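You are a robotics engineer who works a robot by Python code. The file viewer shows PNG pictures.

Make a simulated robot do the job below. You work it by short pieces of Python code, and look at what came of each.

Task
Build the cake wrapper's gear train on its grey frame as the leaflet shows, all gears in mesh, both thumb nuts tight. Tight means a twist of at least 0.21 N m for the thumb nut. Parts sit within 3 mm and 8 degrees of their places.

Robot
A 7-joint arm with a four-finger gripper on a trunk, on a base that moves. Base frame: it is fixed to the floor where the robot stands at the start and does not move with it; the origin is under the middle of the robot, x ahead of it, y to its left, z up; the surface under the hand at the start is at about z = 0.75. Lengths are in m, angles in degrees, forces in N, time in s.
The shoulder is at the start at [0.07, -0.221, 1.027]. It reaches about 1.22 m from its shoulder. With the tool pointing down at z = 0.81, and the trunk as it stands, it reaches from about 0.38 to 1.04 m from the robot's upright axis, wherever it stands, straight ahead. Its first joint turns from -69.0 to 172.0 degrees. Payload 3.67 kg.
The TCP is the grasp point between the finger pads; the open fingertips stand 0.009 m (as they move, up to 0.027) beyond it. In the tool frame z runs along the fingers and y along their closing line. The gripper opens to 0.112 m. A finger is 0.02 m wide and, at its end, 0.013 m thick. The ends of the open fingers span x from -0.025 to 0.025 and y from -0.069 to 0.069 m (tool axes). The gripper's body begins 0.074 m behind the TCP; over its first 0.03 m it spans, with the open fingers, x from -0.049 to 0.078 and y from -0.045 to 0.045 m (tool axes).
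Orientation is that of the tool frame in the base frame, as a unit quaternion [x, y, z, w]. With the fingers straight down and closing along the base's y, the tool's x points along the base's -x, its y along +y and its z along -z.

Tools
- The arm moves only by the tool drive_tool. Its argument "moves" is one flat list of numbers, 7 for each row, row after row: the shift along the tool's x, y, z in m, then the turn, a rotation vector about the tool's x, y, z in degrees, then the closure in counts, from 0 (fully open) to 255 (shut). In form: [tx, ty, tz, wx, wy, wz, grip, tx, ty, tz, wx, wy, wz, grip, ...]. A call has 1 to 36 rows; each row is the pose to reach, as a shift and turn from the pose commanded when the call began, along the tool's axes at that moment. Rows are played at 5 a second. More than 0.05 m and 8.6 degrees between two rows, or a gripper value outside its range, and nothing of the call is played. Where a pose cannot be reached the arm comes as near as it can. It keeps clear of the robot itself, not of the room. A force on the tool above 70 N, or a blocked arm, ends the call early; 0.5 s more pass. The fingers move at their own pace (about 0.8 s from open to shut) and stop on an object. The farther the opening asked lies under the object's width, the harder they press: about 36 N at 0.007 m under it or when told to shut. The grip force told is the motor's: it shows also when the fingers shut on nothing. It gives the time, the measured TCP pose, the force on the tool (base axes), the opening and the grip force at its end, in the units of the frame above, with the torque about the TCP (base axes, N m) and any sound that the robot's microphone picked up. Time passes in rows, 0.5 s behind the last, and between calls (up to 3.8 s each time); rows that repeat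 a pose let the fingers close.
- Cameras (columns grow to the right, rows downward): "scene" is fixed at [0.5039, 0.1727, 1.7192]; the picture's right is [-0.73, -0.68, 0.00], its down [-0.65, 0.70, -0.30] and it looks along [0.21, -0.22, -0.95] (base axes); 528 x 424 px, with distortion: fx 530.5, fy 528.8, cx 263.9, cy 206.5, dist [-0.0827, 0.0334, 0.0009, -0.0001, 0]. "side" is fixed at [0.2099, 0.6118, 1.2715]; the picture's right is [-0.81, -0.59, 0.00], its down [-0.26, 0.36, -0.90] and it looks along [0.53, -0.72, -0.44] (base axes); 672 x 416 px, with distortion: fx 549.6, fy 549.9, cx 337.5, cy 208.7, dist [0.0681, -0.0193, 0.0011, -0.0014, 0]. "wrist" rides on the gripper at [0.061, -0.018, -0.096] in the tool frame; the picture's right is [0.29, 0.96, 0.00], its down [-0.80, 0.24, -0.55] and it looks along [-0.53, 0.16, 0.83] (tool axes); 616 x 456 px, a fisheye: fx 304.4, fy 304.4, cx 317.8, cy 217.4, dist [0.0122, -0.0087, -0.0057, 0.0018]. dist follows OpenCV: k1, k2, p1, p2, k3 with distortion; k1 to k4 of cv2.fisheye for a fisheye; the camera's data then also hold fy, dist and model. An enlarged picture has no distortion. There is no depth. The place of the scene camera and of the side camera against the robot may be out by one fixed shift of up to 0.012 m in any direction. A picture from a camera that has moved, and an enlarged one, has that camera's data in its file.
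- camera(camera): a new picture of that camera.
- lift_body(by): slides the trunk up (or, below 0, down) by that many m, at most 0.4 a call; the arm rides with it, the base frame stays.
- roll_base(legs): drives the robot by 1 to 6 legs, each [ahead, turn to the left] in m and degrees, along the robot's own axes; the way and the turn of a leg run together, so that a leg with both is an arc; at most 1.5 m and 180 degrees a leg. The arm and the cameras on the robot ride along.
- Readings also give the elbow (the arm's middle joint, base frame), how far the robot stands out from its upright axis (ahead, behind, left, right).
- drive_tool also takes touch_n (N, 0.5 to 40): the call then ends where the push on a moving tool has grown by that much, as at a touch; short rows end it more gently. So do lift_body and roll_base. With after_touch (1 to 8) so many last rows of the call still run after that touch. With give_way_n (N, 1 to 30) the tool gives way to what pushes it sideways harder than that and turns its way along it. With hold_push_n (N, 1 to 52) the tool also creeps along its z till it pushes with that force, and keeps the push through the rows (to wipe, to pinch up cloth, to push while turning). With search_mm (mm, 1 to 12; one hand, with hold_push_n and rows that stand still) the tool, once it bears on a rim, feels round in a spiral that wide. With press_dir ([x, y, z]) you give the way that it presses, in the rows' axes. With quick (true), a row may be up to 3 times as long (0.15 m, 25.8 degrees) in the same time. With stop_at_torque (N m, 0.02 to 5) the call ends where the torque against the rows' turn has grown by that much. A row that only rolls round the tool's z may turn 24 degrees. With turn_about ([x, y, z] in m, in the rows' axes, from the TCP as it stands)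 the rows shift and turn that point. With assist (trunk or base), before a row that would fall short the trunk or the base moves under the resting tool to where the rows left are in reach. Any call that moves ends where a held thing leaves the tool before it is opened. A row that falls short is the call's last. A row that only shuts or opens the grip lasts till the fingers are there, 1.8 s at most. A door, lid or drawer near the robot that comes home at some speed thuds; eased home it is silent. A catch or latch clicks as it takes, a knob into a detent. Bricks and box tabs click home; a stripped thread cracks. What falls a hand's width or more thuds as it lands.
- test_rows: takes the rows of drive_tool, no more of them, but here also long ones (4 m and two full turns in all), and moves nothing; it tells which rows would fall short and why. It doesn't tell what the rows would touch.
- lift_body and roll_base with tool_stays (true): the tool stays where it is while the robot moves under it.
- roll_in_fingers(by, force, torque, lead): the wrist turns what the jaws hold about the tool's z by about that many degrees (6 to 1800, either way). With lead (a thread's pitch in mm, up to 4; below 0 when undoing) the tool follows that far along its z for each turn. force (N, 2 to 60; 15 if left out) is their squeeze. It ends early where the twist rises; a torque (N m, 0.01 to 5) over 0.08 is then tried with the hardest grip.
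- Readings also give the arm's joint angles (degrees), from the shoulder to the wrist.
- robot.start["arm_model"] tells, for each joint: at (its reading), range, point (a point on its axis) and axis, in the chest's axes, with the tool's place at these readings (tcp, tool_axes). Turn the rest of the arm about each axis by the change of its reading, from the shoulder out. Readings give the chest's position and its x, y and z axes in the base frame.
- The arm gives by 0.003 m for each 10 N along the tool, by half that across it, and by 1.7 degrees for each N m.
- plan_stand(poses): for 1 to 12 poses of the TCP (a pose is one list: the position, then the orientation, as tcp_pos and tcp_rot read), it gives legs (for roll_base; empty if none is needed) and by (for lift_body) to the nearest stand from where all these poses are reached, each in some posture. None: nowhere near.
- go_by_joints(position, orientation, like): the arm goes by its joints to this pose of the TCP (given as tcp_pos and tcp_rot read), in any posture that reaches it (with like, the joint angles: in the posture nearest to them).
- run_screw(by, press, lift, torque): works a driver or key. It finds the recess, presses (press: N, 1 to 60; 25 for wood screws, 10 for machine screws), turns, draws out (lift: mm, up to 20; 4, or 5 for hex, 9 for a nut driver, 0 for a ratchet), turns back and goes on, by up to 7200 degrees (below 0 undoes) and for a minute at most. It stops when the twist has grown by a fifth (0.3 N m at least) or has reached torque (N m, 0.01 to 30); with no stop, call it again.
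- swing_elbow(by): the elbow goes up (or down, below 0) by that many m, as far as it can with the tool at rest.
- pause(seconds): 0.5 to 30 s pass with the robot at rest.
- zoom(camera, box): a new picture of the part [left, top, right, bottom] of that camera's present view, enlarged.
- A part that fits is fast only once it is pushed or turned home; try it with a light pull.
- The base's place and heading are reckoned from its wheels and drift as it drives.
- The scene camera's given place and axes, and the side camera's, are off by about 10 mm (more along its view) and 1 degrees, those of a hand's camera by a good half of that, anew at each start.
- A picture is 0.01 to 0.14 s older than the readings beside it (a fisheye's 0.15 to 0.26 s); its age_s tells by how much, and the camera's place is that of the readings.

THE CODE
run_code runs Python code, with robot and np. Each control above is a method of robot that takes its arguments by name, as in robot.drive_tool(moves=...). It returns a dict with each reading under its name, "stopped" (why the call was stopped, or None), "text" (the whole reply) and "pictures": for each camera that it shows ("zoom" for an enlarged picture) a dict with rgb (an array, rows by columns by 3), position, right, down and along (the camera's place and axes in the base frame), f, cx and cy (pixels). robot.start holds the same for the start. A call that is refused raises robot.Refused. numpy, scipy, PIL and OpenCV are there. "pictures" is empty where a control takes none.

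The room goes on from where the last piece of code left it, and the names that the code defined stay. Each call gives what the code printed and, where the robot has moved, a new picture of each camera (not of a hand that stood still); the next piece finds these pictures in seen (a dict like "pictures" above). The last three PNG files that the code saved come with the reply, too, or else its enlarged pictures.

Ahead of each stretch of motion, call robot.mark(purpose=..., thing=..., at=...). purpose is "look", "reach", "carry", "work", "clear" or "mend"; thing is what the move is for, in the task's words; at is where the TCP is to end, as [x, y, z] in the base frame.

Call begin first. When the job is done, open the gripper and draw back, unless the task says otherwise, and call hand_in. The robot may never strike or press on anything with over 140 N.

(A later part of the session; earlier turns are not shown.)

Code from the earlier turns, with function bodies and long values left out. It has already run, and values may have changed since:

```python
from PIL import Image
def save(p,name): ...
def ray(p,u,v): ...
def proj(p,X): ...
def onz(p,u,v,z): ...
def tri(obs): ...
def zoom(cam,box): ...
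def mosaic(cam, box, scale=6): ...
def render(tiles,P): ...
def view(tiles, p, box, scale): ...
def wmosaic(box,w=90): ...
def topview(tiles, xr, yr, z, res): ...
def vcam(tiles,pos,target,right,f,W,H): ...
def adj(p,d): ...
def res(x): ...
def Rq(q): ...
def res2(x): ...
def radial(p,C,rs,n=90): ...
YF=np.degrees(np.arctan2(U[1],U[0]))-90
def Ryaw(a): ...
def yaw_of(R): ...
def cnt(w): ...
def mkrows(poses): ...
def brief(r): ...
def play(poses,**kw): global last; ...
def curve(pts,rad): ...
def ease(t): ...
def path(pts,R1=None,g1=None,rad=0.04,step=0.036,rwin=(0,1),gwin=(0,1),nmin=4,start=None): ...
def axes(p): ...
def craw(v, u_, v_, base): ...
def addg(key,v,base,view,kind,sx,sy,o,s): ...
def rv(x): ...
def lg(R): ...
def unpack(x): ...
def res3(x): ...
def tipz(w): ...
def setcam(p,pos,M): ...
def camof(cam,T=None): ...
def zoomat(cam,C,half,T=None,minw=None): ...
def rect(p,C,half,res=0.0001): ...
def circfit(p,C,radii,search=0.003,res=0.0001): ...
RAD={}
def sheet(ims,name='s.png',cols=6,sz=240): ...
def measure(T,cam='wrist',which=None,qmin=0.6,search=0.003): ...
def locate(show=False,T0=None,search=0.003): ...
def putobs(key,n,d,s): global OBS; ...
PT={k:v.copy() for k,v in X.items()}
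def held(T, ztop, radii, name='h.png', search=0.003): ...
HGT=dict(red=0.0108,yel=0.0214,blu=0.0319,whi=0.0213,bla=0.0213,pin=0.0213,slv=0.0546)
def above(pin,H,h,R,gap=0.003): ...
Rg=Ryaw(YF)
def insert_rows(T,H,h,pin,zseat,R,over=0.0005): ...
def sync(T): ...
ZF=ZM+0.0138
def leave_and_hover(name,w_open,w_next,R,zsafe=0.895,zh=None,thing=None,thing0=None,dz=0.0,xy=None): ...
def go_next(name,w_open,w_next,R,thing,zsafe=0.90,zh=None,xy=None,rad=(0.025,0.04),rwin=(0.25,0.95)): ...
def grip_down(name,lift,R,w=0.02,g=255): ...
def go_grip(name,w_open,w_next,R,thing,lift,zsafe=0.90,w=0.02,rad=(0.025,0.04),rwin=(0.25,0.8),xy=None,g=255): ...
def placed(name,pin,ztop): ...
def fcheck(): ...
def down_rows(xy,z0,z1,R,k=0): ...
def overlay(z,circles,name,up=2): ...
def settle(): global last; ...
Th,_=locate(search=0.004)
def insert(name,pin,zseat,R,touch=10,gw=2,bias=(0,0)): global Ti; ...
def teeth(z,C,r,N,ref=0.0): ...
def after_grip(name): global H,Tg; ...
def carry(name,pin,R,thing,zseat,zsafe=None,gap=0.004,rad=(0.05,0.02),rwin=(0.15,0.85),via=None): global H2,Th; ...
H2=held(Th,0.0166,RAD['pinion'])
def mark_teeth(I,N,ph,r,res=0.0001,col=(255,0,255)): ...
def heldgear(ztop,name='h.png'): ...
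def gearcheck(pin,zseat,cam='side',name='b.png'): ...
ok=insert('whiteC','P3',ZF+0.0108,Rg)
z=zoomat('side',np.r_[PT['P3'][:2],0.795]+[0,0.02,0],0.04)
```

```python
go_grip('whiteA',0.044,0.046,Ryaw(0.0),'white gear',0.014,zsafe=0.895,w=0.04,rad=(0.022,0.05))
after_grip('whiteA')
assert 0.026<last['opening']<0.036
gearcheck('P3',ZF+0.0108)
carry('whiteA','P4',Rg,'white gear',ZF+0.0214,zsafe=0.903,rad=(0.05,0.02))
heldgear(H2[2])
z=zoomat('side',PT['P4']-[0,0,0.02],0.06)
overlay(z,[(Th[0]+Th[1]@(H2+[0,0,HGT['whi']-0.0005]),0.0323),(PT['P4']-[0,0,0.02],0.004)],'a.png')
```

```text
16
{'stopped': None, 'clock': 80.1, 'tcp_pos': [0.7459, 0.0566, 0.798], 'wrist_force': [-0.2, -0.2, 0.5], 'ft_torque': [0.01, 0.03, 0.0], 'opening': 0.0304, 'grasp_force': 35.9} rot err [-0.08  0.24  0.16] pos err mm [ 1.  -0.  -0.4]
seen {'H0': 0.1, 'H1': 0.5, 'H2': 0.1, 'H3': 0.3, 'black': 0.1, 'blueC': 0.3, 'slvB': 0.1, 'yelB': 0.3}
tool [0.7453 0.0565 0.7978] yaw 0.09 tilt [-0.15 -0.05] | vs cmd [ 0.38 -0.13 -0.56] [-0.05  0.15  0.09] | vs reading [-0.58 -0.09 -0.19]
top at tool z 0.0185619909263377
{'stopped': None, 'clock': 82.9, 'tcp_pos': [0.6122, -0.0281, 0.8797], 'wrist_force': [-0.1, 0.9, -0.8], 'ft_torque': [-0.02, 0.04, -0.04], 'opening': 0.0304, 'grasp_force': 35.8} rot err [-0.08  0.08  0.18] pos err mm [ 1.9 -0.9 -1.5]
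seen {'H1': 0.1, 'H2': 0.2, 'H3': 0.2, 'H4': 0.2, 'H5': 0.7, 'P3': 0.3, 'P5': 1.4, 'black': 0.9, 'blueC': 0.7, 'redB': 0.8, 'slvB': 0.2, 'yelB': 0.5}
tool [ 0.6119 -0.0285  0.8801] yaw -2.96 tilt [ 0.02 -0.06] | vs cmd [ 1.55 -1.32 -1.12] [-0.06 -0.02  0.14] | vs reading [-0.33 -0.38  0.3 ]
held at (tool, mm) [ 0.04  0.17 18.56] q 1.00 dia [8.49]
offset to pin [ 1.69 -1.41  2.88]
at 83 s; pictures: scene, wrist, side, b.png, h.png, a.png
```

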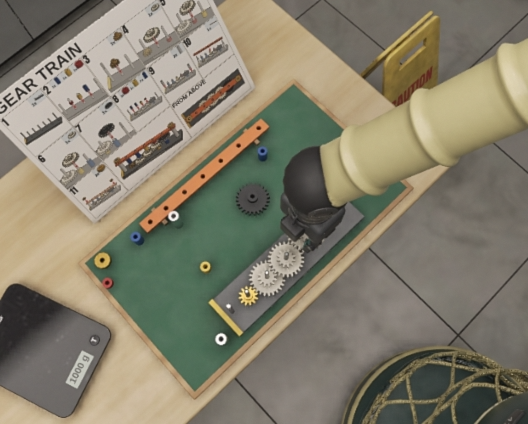

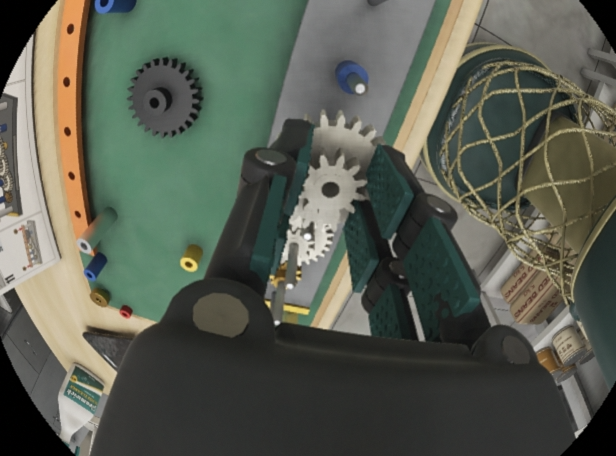

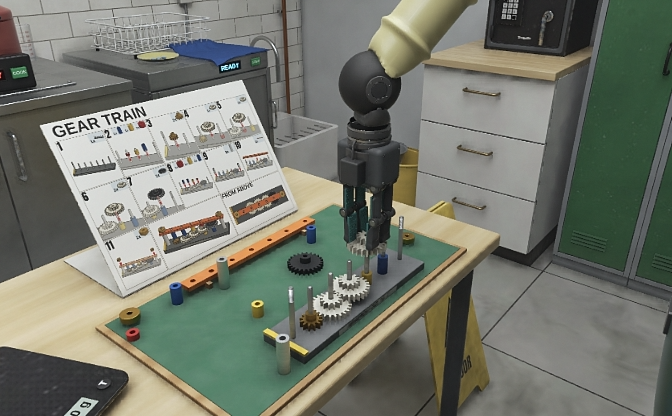

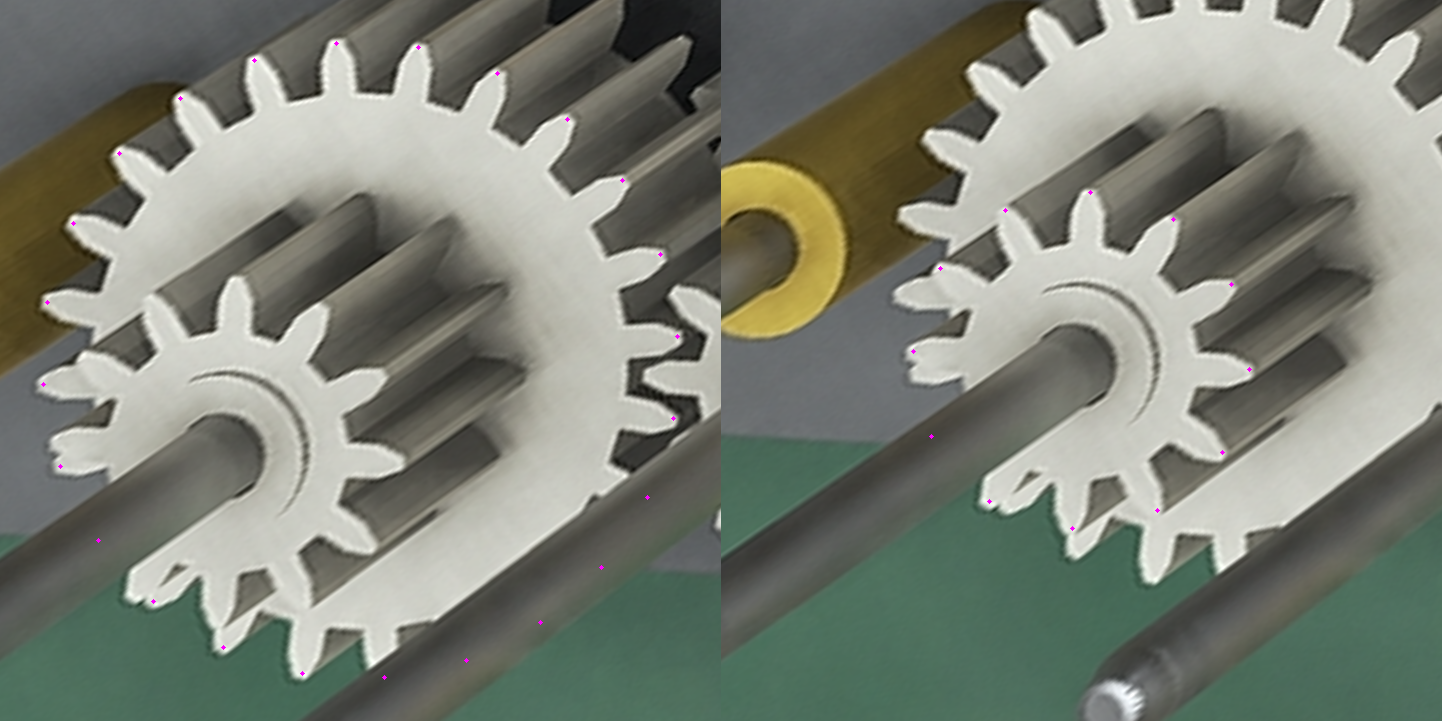

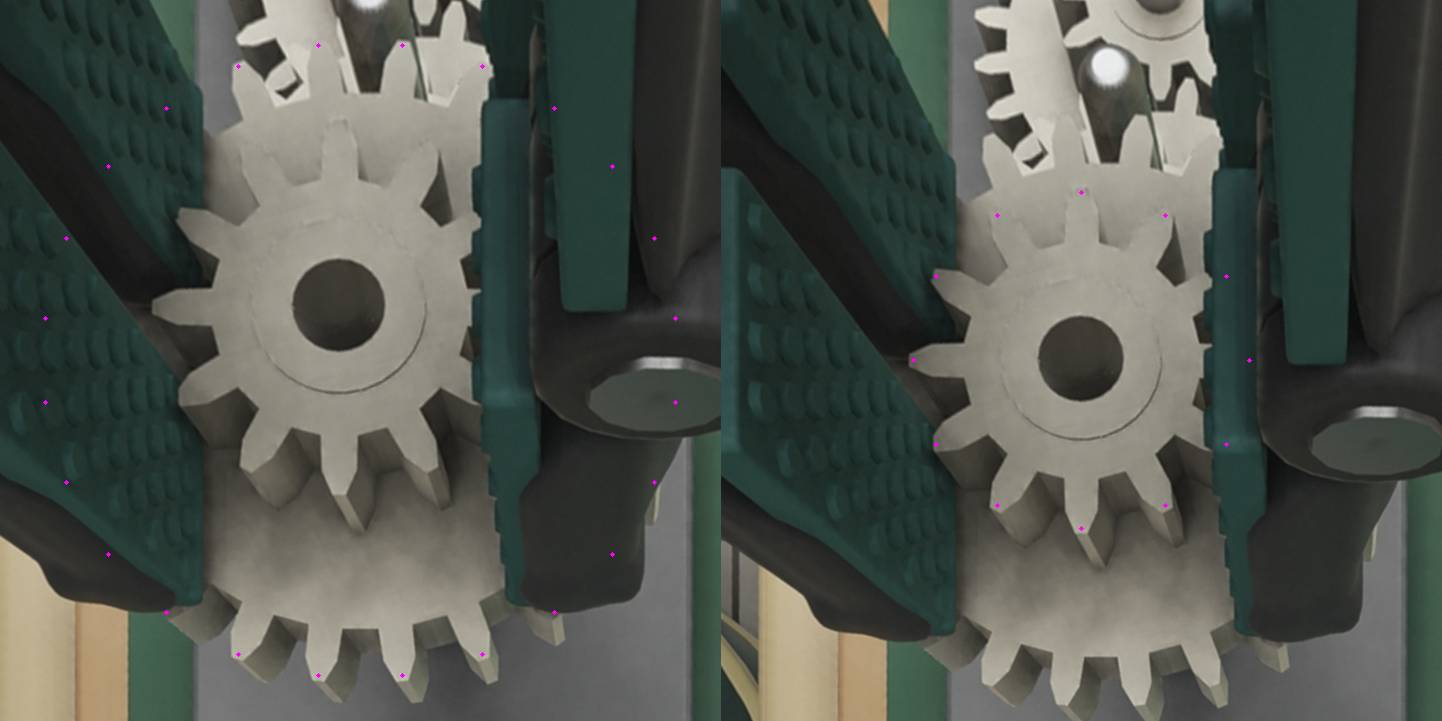

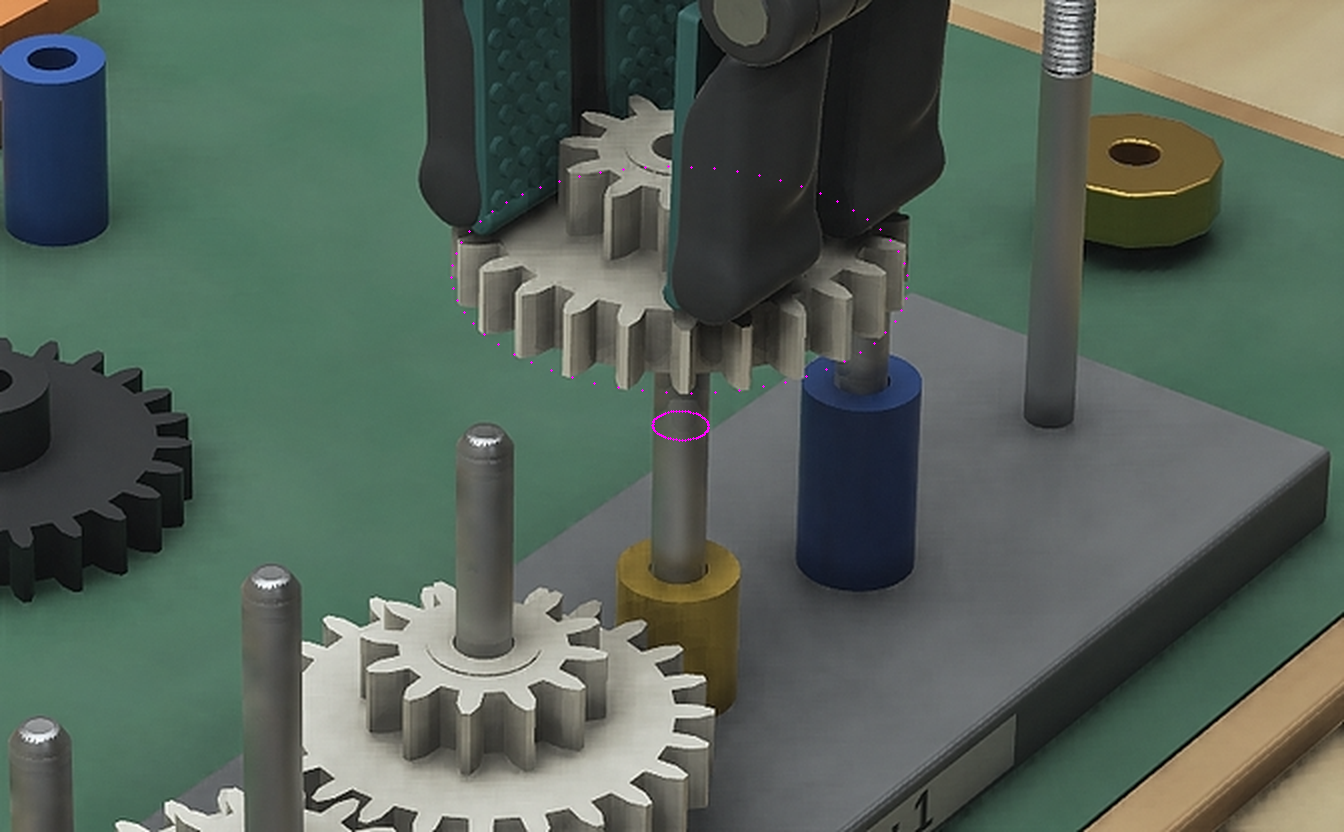

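```python
ok=insert('whiteA','P4',ZF+0.0214,Rg);print(ok)
z=zoomat('side',np.r_[PT['P4'][:2],0.805]+[0,0.02,0],0.04)
overlay(z,[(np.r_[PT['P4'][:2],ZF+0.0219],0.0323)],'a.png')
fcheck()
```

```text
rows 15
{'stopped': None, 'clock': 86.6, 'tcp_pos': [0.6109, -0.0278, 0.8325], 'wrist_force': [0.0, -0.9, 1.1], 'ft_torque': [0.02, 0.02, 0.01], 'opening': 0.0304, 'grasp_force': 35.1} rot err [-0.08  0.08  0.18] pos err mm [ 0.7 -0.7  0.3]
seen {'H1': 0.2, 'H2': 0.4, 'H3': 0.2, 'H4': 0.6, 'H5': 0.3, 'P3': 0.8, 'P4': 0.6, 'P5': 1.5, 'black': 1.0, 'slvB': 0.0}
tool [ 0.6098 -0.0268  0.8338] yaw -2.97 tilt [ 0.06 -0.12] | vs cmd [-0.36  0.29  1.67] [-0.12 -0.06  0.12] | vs reading [-1.07  0.98  1.34]
offset to seat [-0.32  0.21  0.97]
True
pins moved {'P0': [0.05, -0.07], 'P1': [0.08, 0.07], 'P2': [0.1, 0.11], 'P3': [0.03, 0.14]}
at 87 s; pictures: scene, wrist, side, a.png
```

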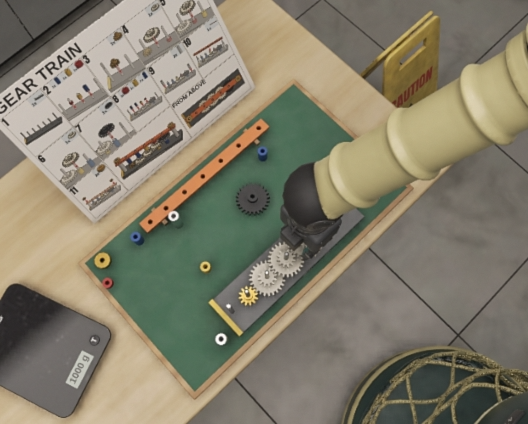

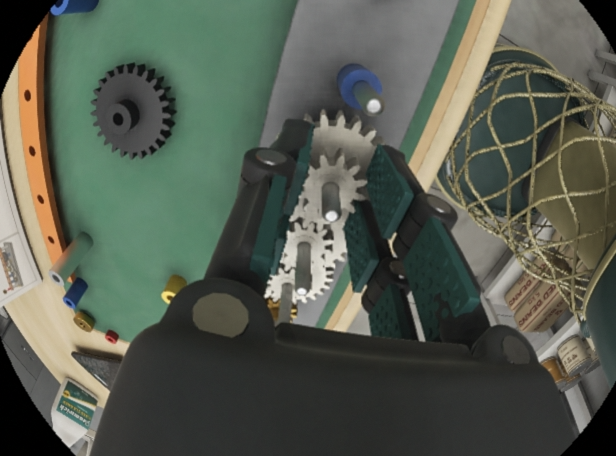

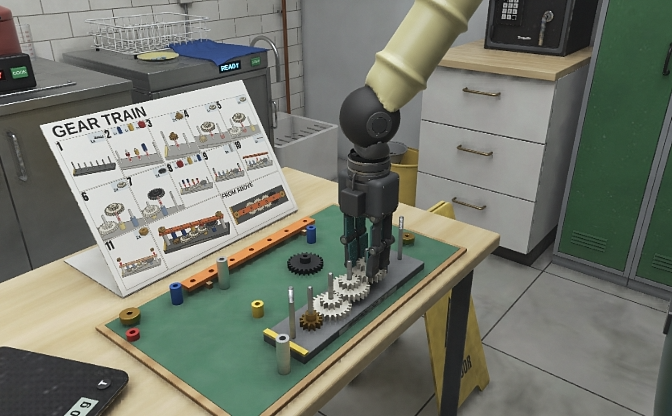

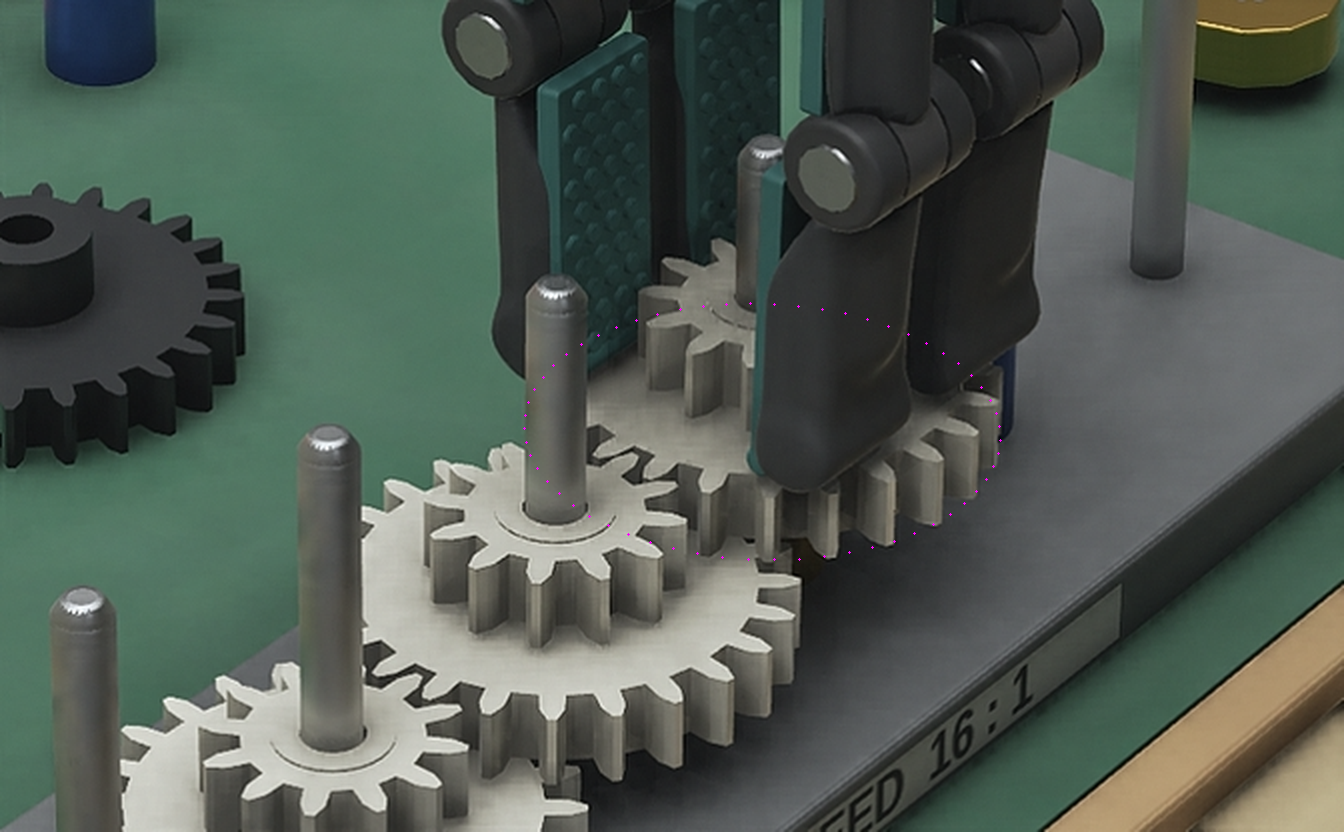

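```python
go_grip('black',0.044,0.032,Rg,'black gear',0.0138,zsafe=0.895,w=0.03,rad=(0.022,0.05))
after_grip('black')
assert 0.014<last['opening']<0.021
gearcheck('P4',ZF+0.0214)
carry('black','P5',Rg,'black gear',ZF+0.0319,zsafe=0.903,rad=(0.05,0.02))
heldgear(H2[2])
z=zoomat('side',PT['P5']-[0,0,0.02],0.06)
overlay(z,[(Th[0]+Th[1]@(H2+[0,0,HGT['bla']-0.0005]),0.0323),(PT['P5']-[0,0,0.02],0.004)],'a.png')
```

```text
15
{'stopped': None, 'clock': 90.3, 'tcp_pos': [0.7408, -0.0287, 0.7963], 'wrist_force': [0.4, 0.7, 0.6], 'ft_torque': [-0.01, -0.03, -0.01], 'opening': 0.016, 'grasp_force': 35.8} rot err [ 0.08 -0.08  0.18] pos err mm [ 0.4 -0.3 -2.1]
seen {'H1': 0.3, 'H2': 0.3, 'H3': 0.1, 'H4': 0.2, 'H5': 0.2}
tool [ 0.7406 -0.0286  0.7965] yaw -2.89 tilt [0.09 0.07] | vs cmd [ 0.23 -0.26 -1.87] [ 0.07 -0.09  0.21] | vs reading [-0.2   0.09  0.23]
top at tool z 0.01735755764634961
{'stopped': None, 'clock': 92.8, 'tcp_pos': [0.6068, -0.0739, 0.8805], 'wrist_force': [-0.6, 0.1, 0.2], 'ft_torque': [0.02, 0.0, -0.03], 'opening': 0.016, 'grasp_force': 35.2} rot err [ 0.08 -0.08  0.18] pos err mm [-1.  -1.1  0.4]
seen {'H1': 0.5, 'H2': 0.1, 'H3': 0.1, 'H4': 0.3, 'H5': 0.2, 'H6': 0.3, 'P6': 0.1, 'blueB': 0.6, 'blueC': 0.3, 'redB': 0.4, 'slvB': 0.1}
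tool [ 0.6076 -0.0727  0.8816] yaw -2.88 tilt [0.16 0.06] | vs cmd [-0.2   0.1   1.49] [ 0.06 -0.16  0.22] | vs reading [0.9  1.07 0.69]
held at (tool, mm) [ 0.27  0.22 17.36] q 0.53 dia [ 8.55 20.01]
offset to pin [-0.03 -0.13  5.49]
at 93 s; pictures: scene, wrist, side, b.png, h.png, a.png
```

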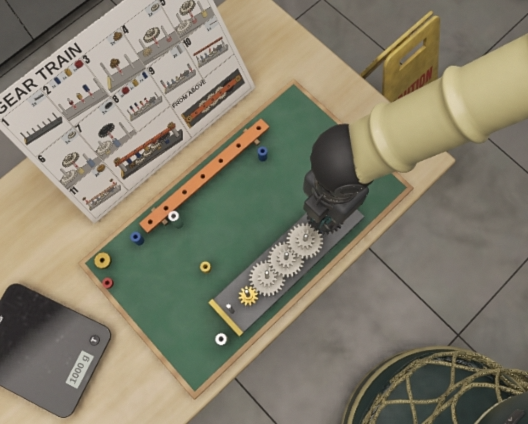

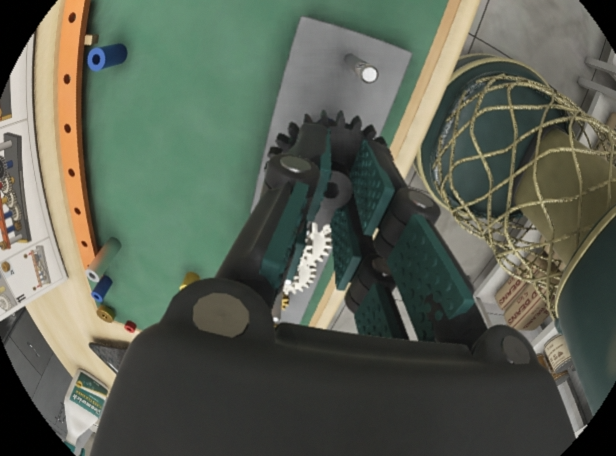

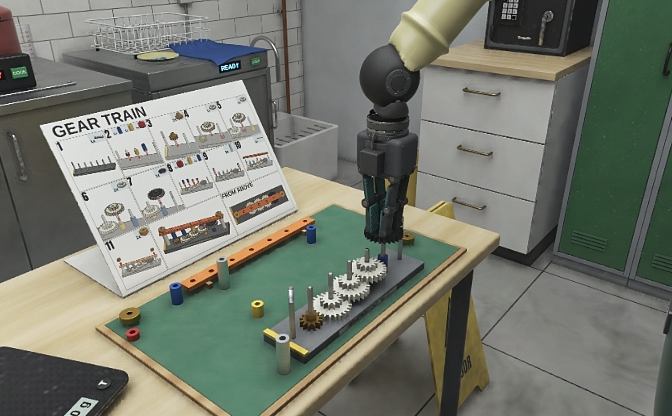

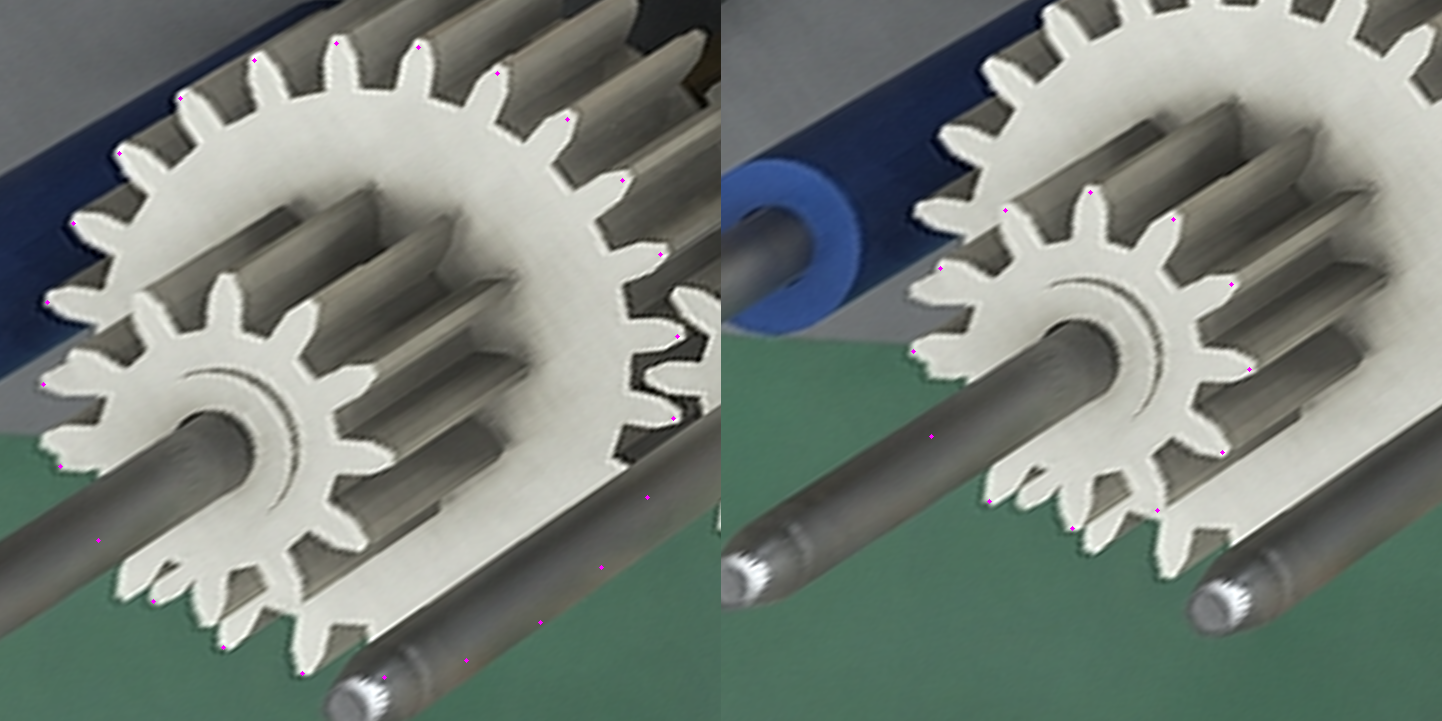

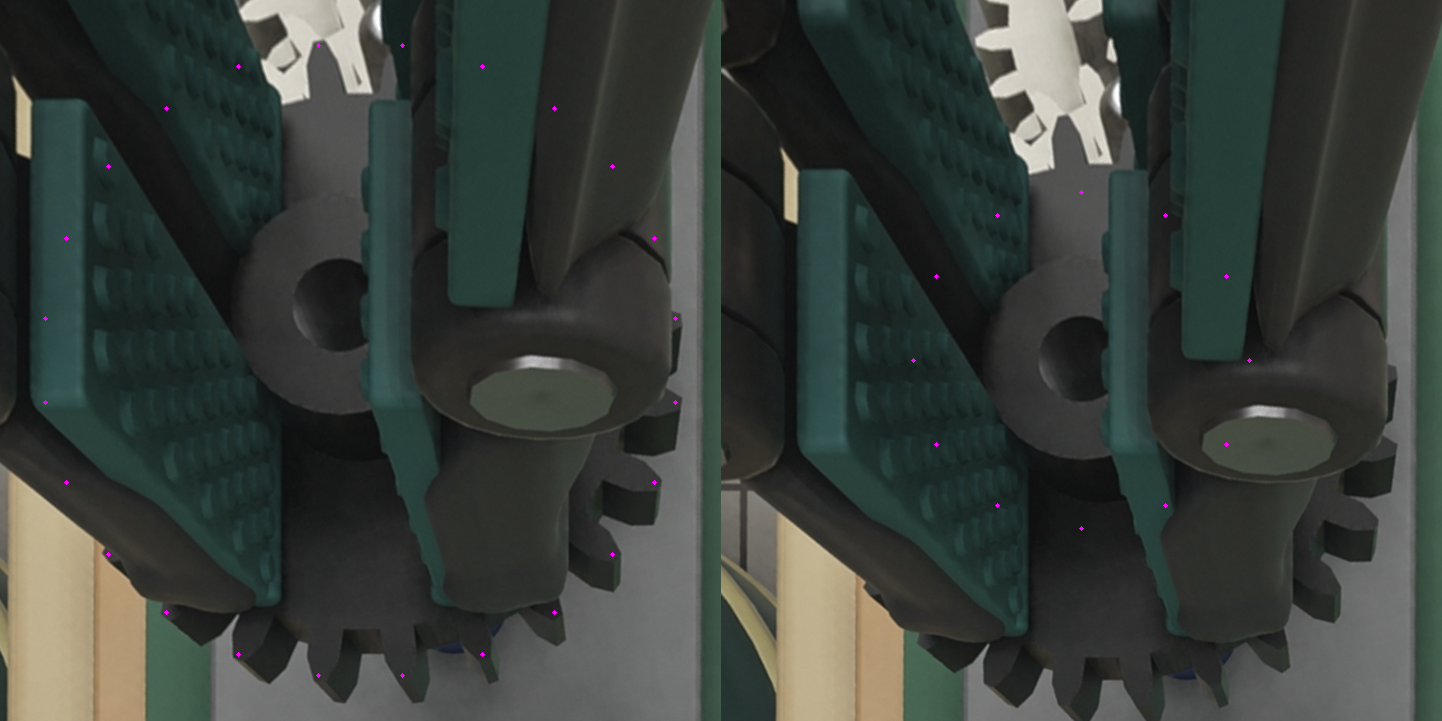

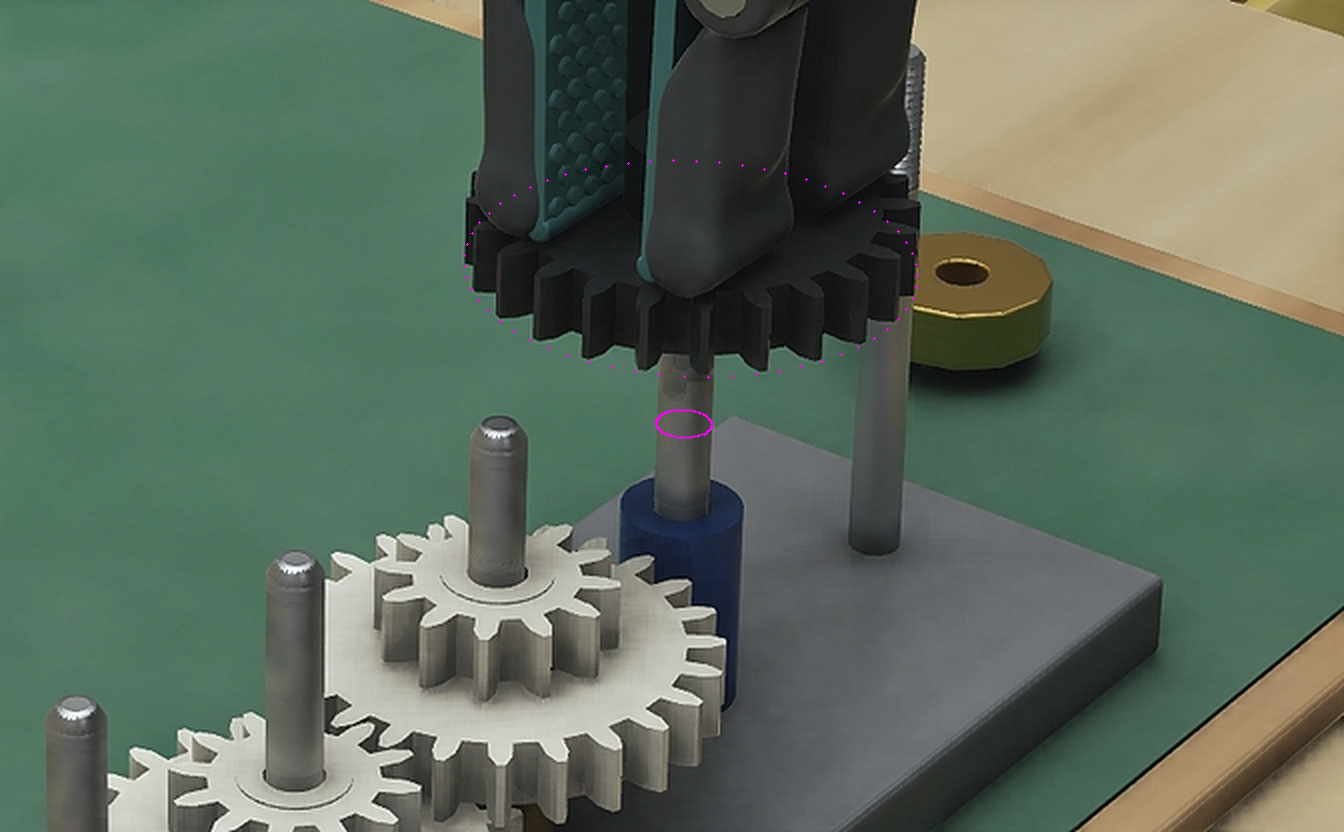

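```python
ok=insert('black','P5',ZF+0.0319,Rg);print(ok)
z=zoomat('side',np.r_[PT['P5'][:2],0.815]+[0,0.02,0],0.04)
overlay(z,[(np.r_[PT['P5'][:2],ZF+0.0324],0.0323)],'a.png')
fcheck()
ms=measure(None,'scene',['blueB','blueC','yelB','redB','slvA','slvB','H0','H3','H6'],qmin=.5,search=0.002)
print({n:((f['X']-PT[n])[:2]*1000).round(2).tolist() for n,f in ms.items()})
```

```text
rows 13
{'stopped': None, 'clock': 96.2, 'tcp_pos': [0.6072, -0.0732, 0.8423], 'wrist_force': [1.5, -1.0, 0.6], 'ft_torque': [-0.03, -0.01, -0.01], 'opening': 0.016, 'grasp_force': 35.6} rot err [-0.   -0.16  0.1 ] pos err mm [-0.5 -0.6  0.8]
seen {'H1': 0.2, 'H2': 0.2, 'H3': 0.7, 'H4': 0.2, 'H5': 0.7, 'H6': 0.1, 'P4': 0.3, 'P6': 0.2, 'blueB': 0.3}
tool [ 0.6075 -0.0728  0.8423] yaw -2.89 tilt [0.12 0.05] | vs cmd [-0.23 -0.23  0.87] [ 0.05 -0.12  0.21] | vs reading [0.31 0.41 0.03]
offset to seat [-0.15 -0.2   0.17]
True
pins moved {'P0': [0.05, -0.07], 'P1': [0.08, 0.07], 'P2': [0.1, 0.1], 'P3': [0.05, 0.1], 'P4': [0.01, 0.11]}
{'blueB': [-0.02, -0.05], 'blueC': [-0.02, -0.03], 'yelB': [-0.02, -0.04], 'redB': [-0.03, -0.02], 'slvA': [-0.04, -0.05], 'slvB': [-0.03, -0.06], 'H0': [-0.04, -0.04], 'H3': [-0.01, -0.02], 'H6': [-0.04, -0.02]}
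at 96 s; pictures: scene, wrist, side, a.png
```

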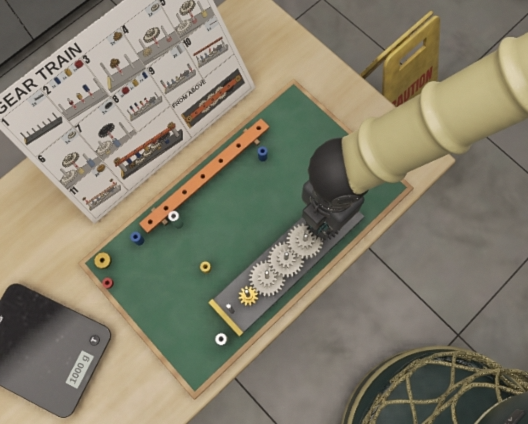

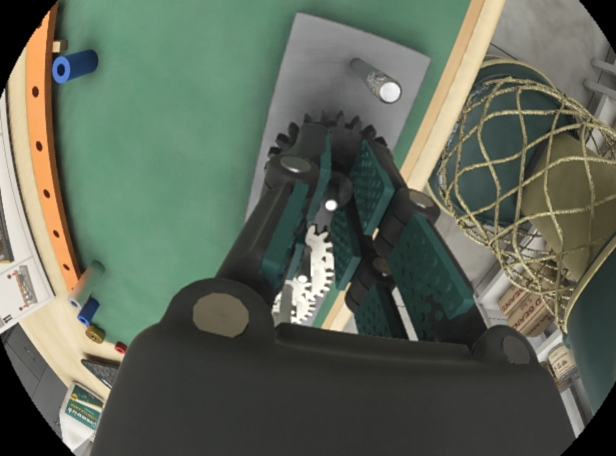

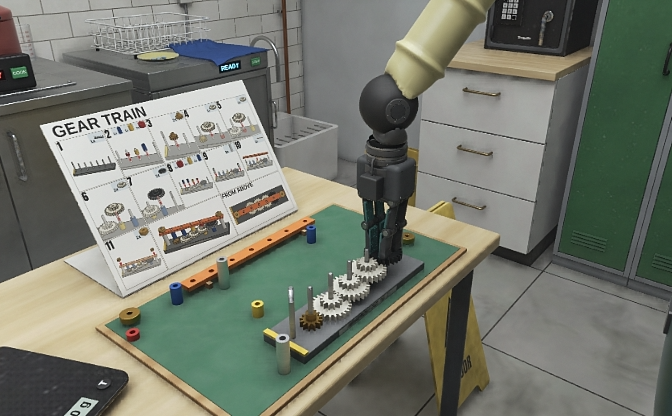

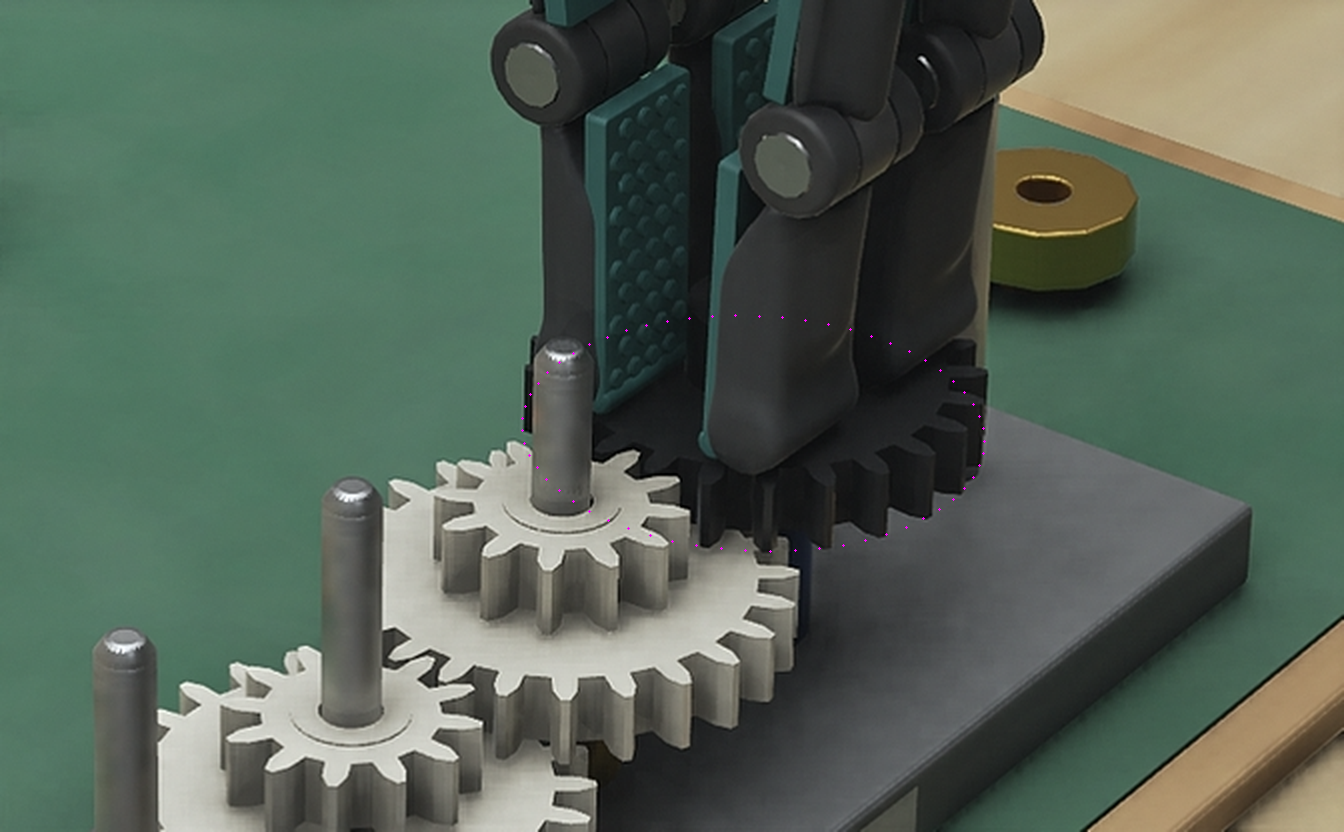

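```python
def sideview(pin,h,r=0.009):
    z=zoomat('side',PT[pin]-[0,0,0.01],0.04)
    overlay(z,[(Th[0]+Th[1]@(H2+[0,0,h]),r),(PT[pin]-[0,0,0.01],0.004)],'a.png')
go_grip('blueB',0.030,0.030,Rg,'blue spacer',0.019,zsafe=0.895,rad=(0.02,0.05))
after_grip('blueB')
assert 0.012<last['opening']<0.017
z=zoomat('scene',np.r_[PT['P4'][:2],ZF+0.04],0.07);save(z,'b.png')
carry('blueB','P2',Rg,'blue spacer',ZF+0.0213)
sideview('P2',HGT['blu'])
```

```text
17
{'stopped': None, 'clock': 100.2, 'tcp_pos': [0.7876, -0.1037, 0.8038], 'wrist_force': [-0.3, -0.6, -0.3], 'ft_torque': [-0.01, -0.03, -0.01], 'opening': 0.0127, 'grasp_force': 35.3} rot err [-0.   -0.16  0.1 ] pos err mm [0.8 0.7 0.4]
seen {'H5': 0.2, 'H6': 0.3}
tool [ 0.7882 -0.1028  0.8026] yaw -2.97 tilt [ 0.15 -0.02] | vs cmd [ 1.42  1.59 -0.79] [-0.02 -0.15  0.13] | vs reading [ 0.63  0.94 -1.21]
top at tool z 0.012850164091419924
{'stopped': None, 'clock': 103.6, 'tcp_pos': [0.616, 0.0632, 0.8874], 'wrist_force': [0.4, 0.2, -0.3], 'ft_torque': [-0.04, 0.0, 0.0], 'opening': 0.0127, 'grasp_force': 35.6} rot err [-0.   -0.16  0.1 ] pos err mm [ 0.7 -1.2  1.3]
seen {'H0': 0.3, 'H1': 0.5, 'H2': 0.2, 'H3': 0.1, 'P0': 0.1, 'P3': 1.2, 'blueC': 0.3, 'redB': 0.5, 'slvA': 0.3, 'slvB': 0.3, 'yelB': 0.7}
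tool [0.6151 0.0643 0.8864] yaw -2.89 tilt [0.22 0.01] | vs cmd [-0.22 -0.07  0.27] [ 0.01 -0.22  0.21] | vs reading [-1.03  1.29 -1.21]
held at (tool, mm) [ 0.1   0.24 12.85] q 0.54 dia [ 8.69 18.16]
offset to pin [-0.   -0.17  4.27]
at 104 s; pictures: scene, wrist, side, b.png, h.png, a.png
```

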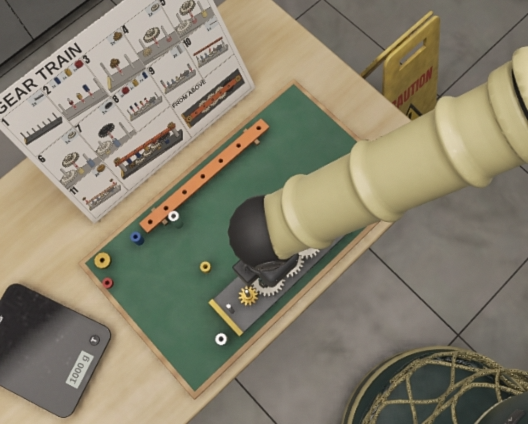

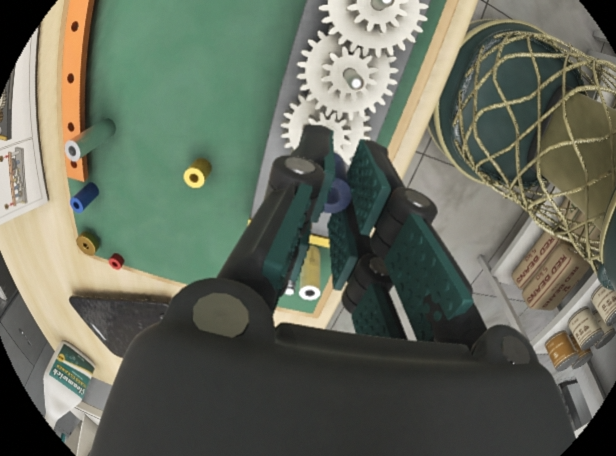

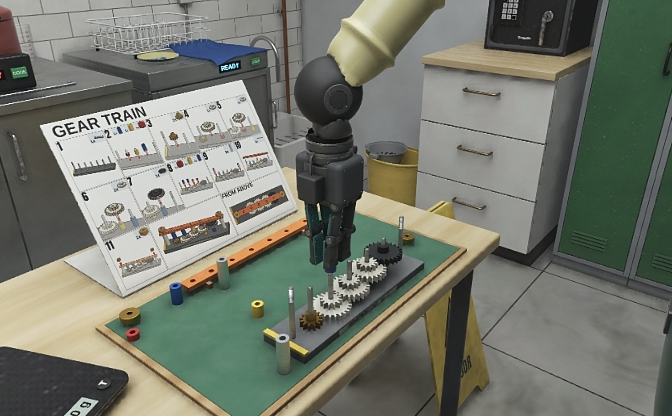

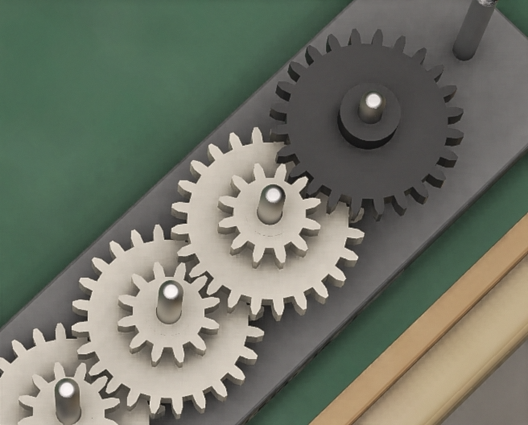

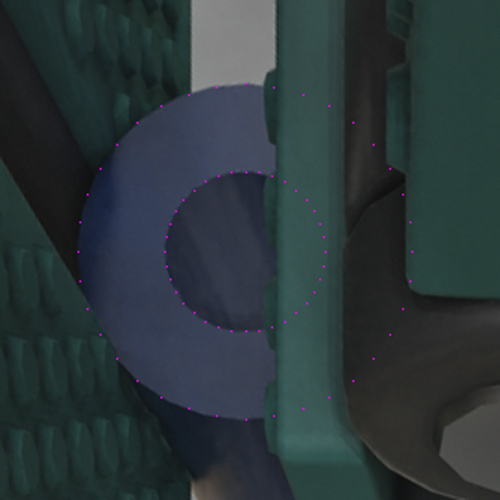

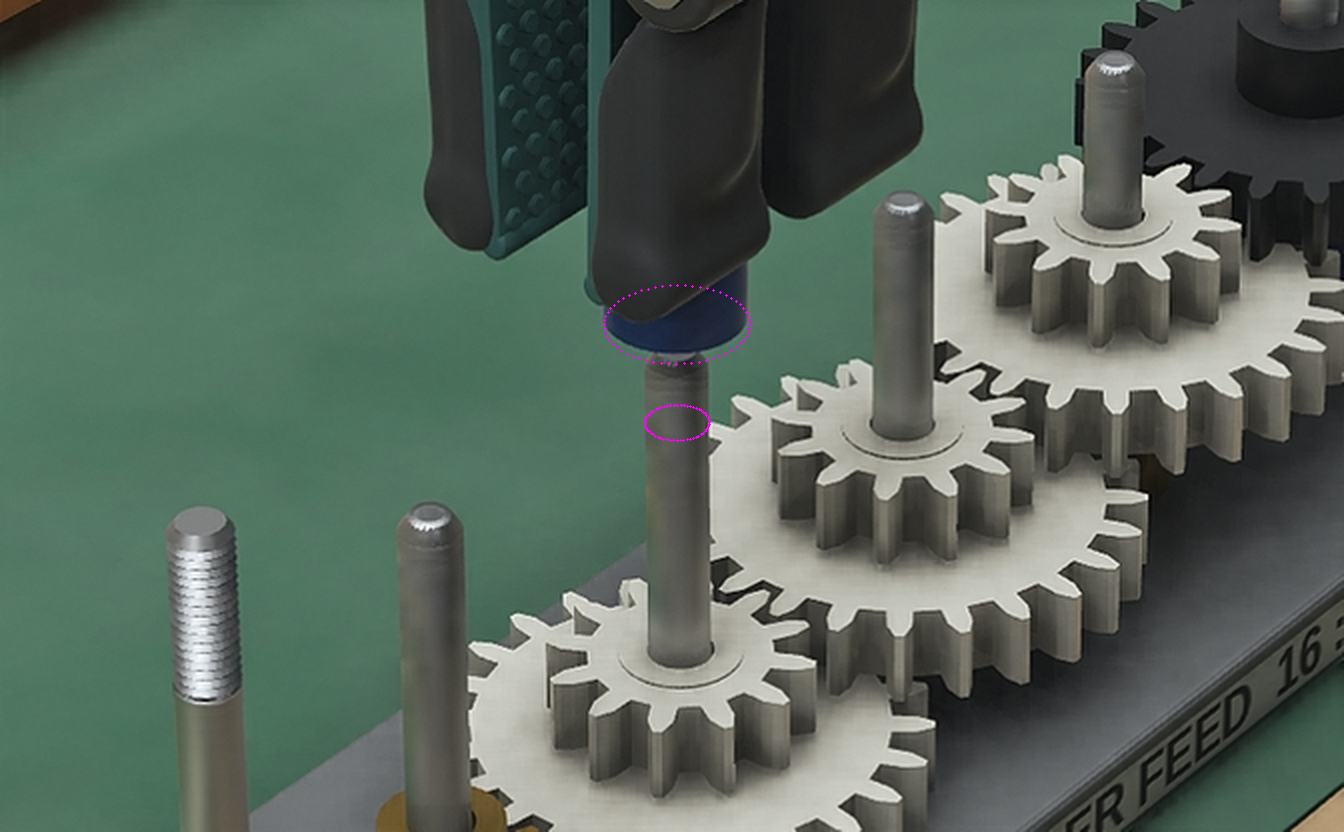

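```python
H2=held(Th,0.0121,RAD['blueB'])
ok=insert('blueB','P2',ZF+0.0213,Rg);print(ok)
assert ok
go_grip('blueC',0.028,0.030,Rg,'blue spacer',0.0225,zsafe=0.90,rad=(0.02,0.04))
after_grip('blueC')
assert 0.012<last['opening']<0.017
z=zoomat('side',np.r_[PT['P2'][:2],ZF+0.04],0.05);save(z,'b.png')
carry('blueC','P1',Rg,'blue spacer',ZF+0.0213,rad=(0.04,0.02))
sideview('P1',HGT['blu'])
```

```text
held at (tool, mm) [ 0.5   0.03 12.1 ] q 0.56 dia [ 8.71 18.12]
rows 15
{'stopped': None, 'clock': 107.4, 'tcp_pos': [0.6147, 0.0644, 0.837], 'wrist_force': [-0.5, 1.0, 0.0], 'ft_torque': [-0.03, -0.01, -0.03], 'opening': 0.0127, 'grasp_force': 35.5} rot err [0.  0.  0.1] pos err mm [-0.3 -0.5  0.8]
seen {'H1': 0.3, 'H2': 0.6, 'H3': 0.2, 'P3': 1.5, 'blueC': 0.4, 'redB': 0.3, 'slvB': 0.2, 'yelB': 1.2}
tool [0.6152 0.0645 0.8379] yaw -2.91 tilt [0.16 0.01] | vs cmd [ 0.12 -0.34  1.65] [ 0.01 -0.16  0.19] | vs reading [0.46 0.13 0.85]
offset to seat [ 0.24 -0.33  0.95]
True
20
{'stopped': None, 'clock': 112.2, 'tcp_pos': [0.8382, 0.1748, 0.8051], 'wrist_force': [0.5, -0.8, 0.0], 'ft_torque': [-0.01, 0.01, -0.03], 'opening': 0.014, 'grasp_force': 35.6} rot err [ 0.32 -0.01  0.34] pos err mm [-0.5  0.3 -1.8]
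seen {'H0': 10.3, 'H1': 5.2, 'redB': 14.6, 'slvB': 6.8, 'yelB': 1.5}
tool [0.8405 0.1753 0.8056] yaw -2.65 tilt [ 0.21 -0.32] | vs cmd [ 1.81  0.81 -1.29] [-0.32 -0.21  0.45] | vs reading [2.28 0.51 0.49]
top at tool z 0.01588733993745861
{'stopped': None, 'clock': 115.7, 'tcp_pos': [0.6163, 0.1074, 0.8895], 'wrist_force': [-0.4, -0.5, -0.3], 'ft_torque': [0.0, 0.0, 0.02], 'opening': 0.014, 'grasp_force': 35.1} rot err [0.08 0.08 0.34] pos err mm [-1.4 -2.7  0.4]
seen {'H0': 11.9, 'H1': 6.4, 'H2': 1.8, 'P2': 0.6, 'redB': 3.7, 'slvA': 1.6, 'slvB': 7.5, 'yelB': 2.3}
tool [0.616  0.1087 0.8897] yaw -2.85 tilt [ 0.23 -0.31] | vs cmd [-1.71 -1.45  0.64] [-0.31 -0.23  0.25] | vs reading [-0.37  1.27  0.24]
held at (tool, mm) [-0.53  0.78 15.89] q 0.60 dia [ 8.63 18.19]
offset to pin [-1.97 -1.16  4.63]
at 116 s; pictures: scene, wrist, side, b.png, h.png, a.png
```

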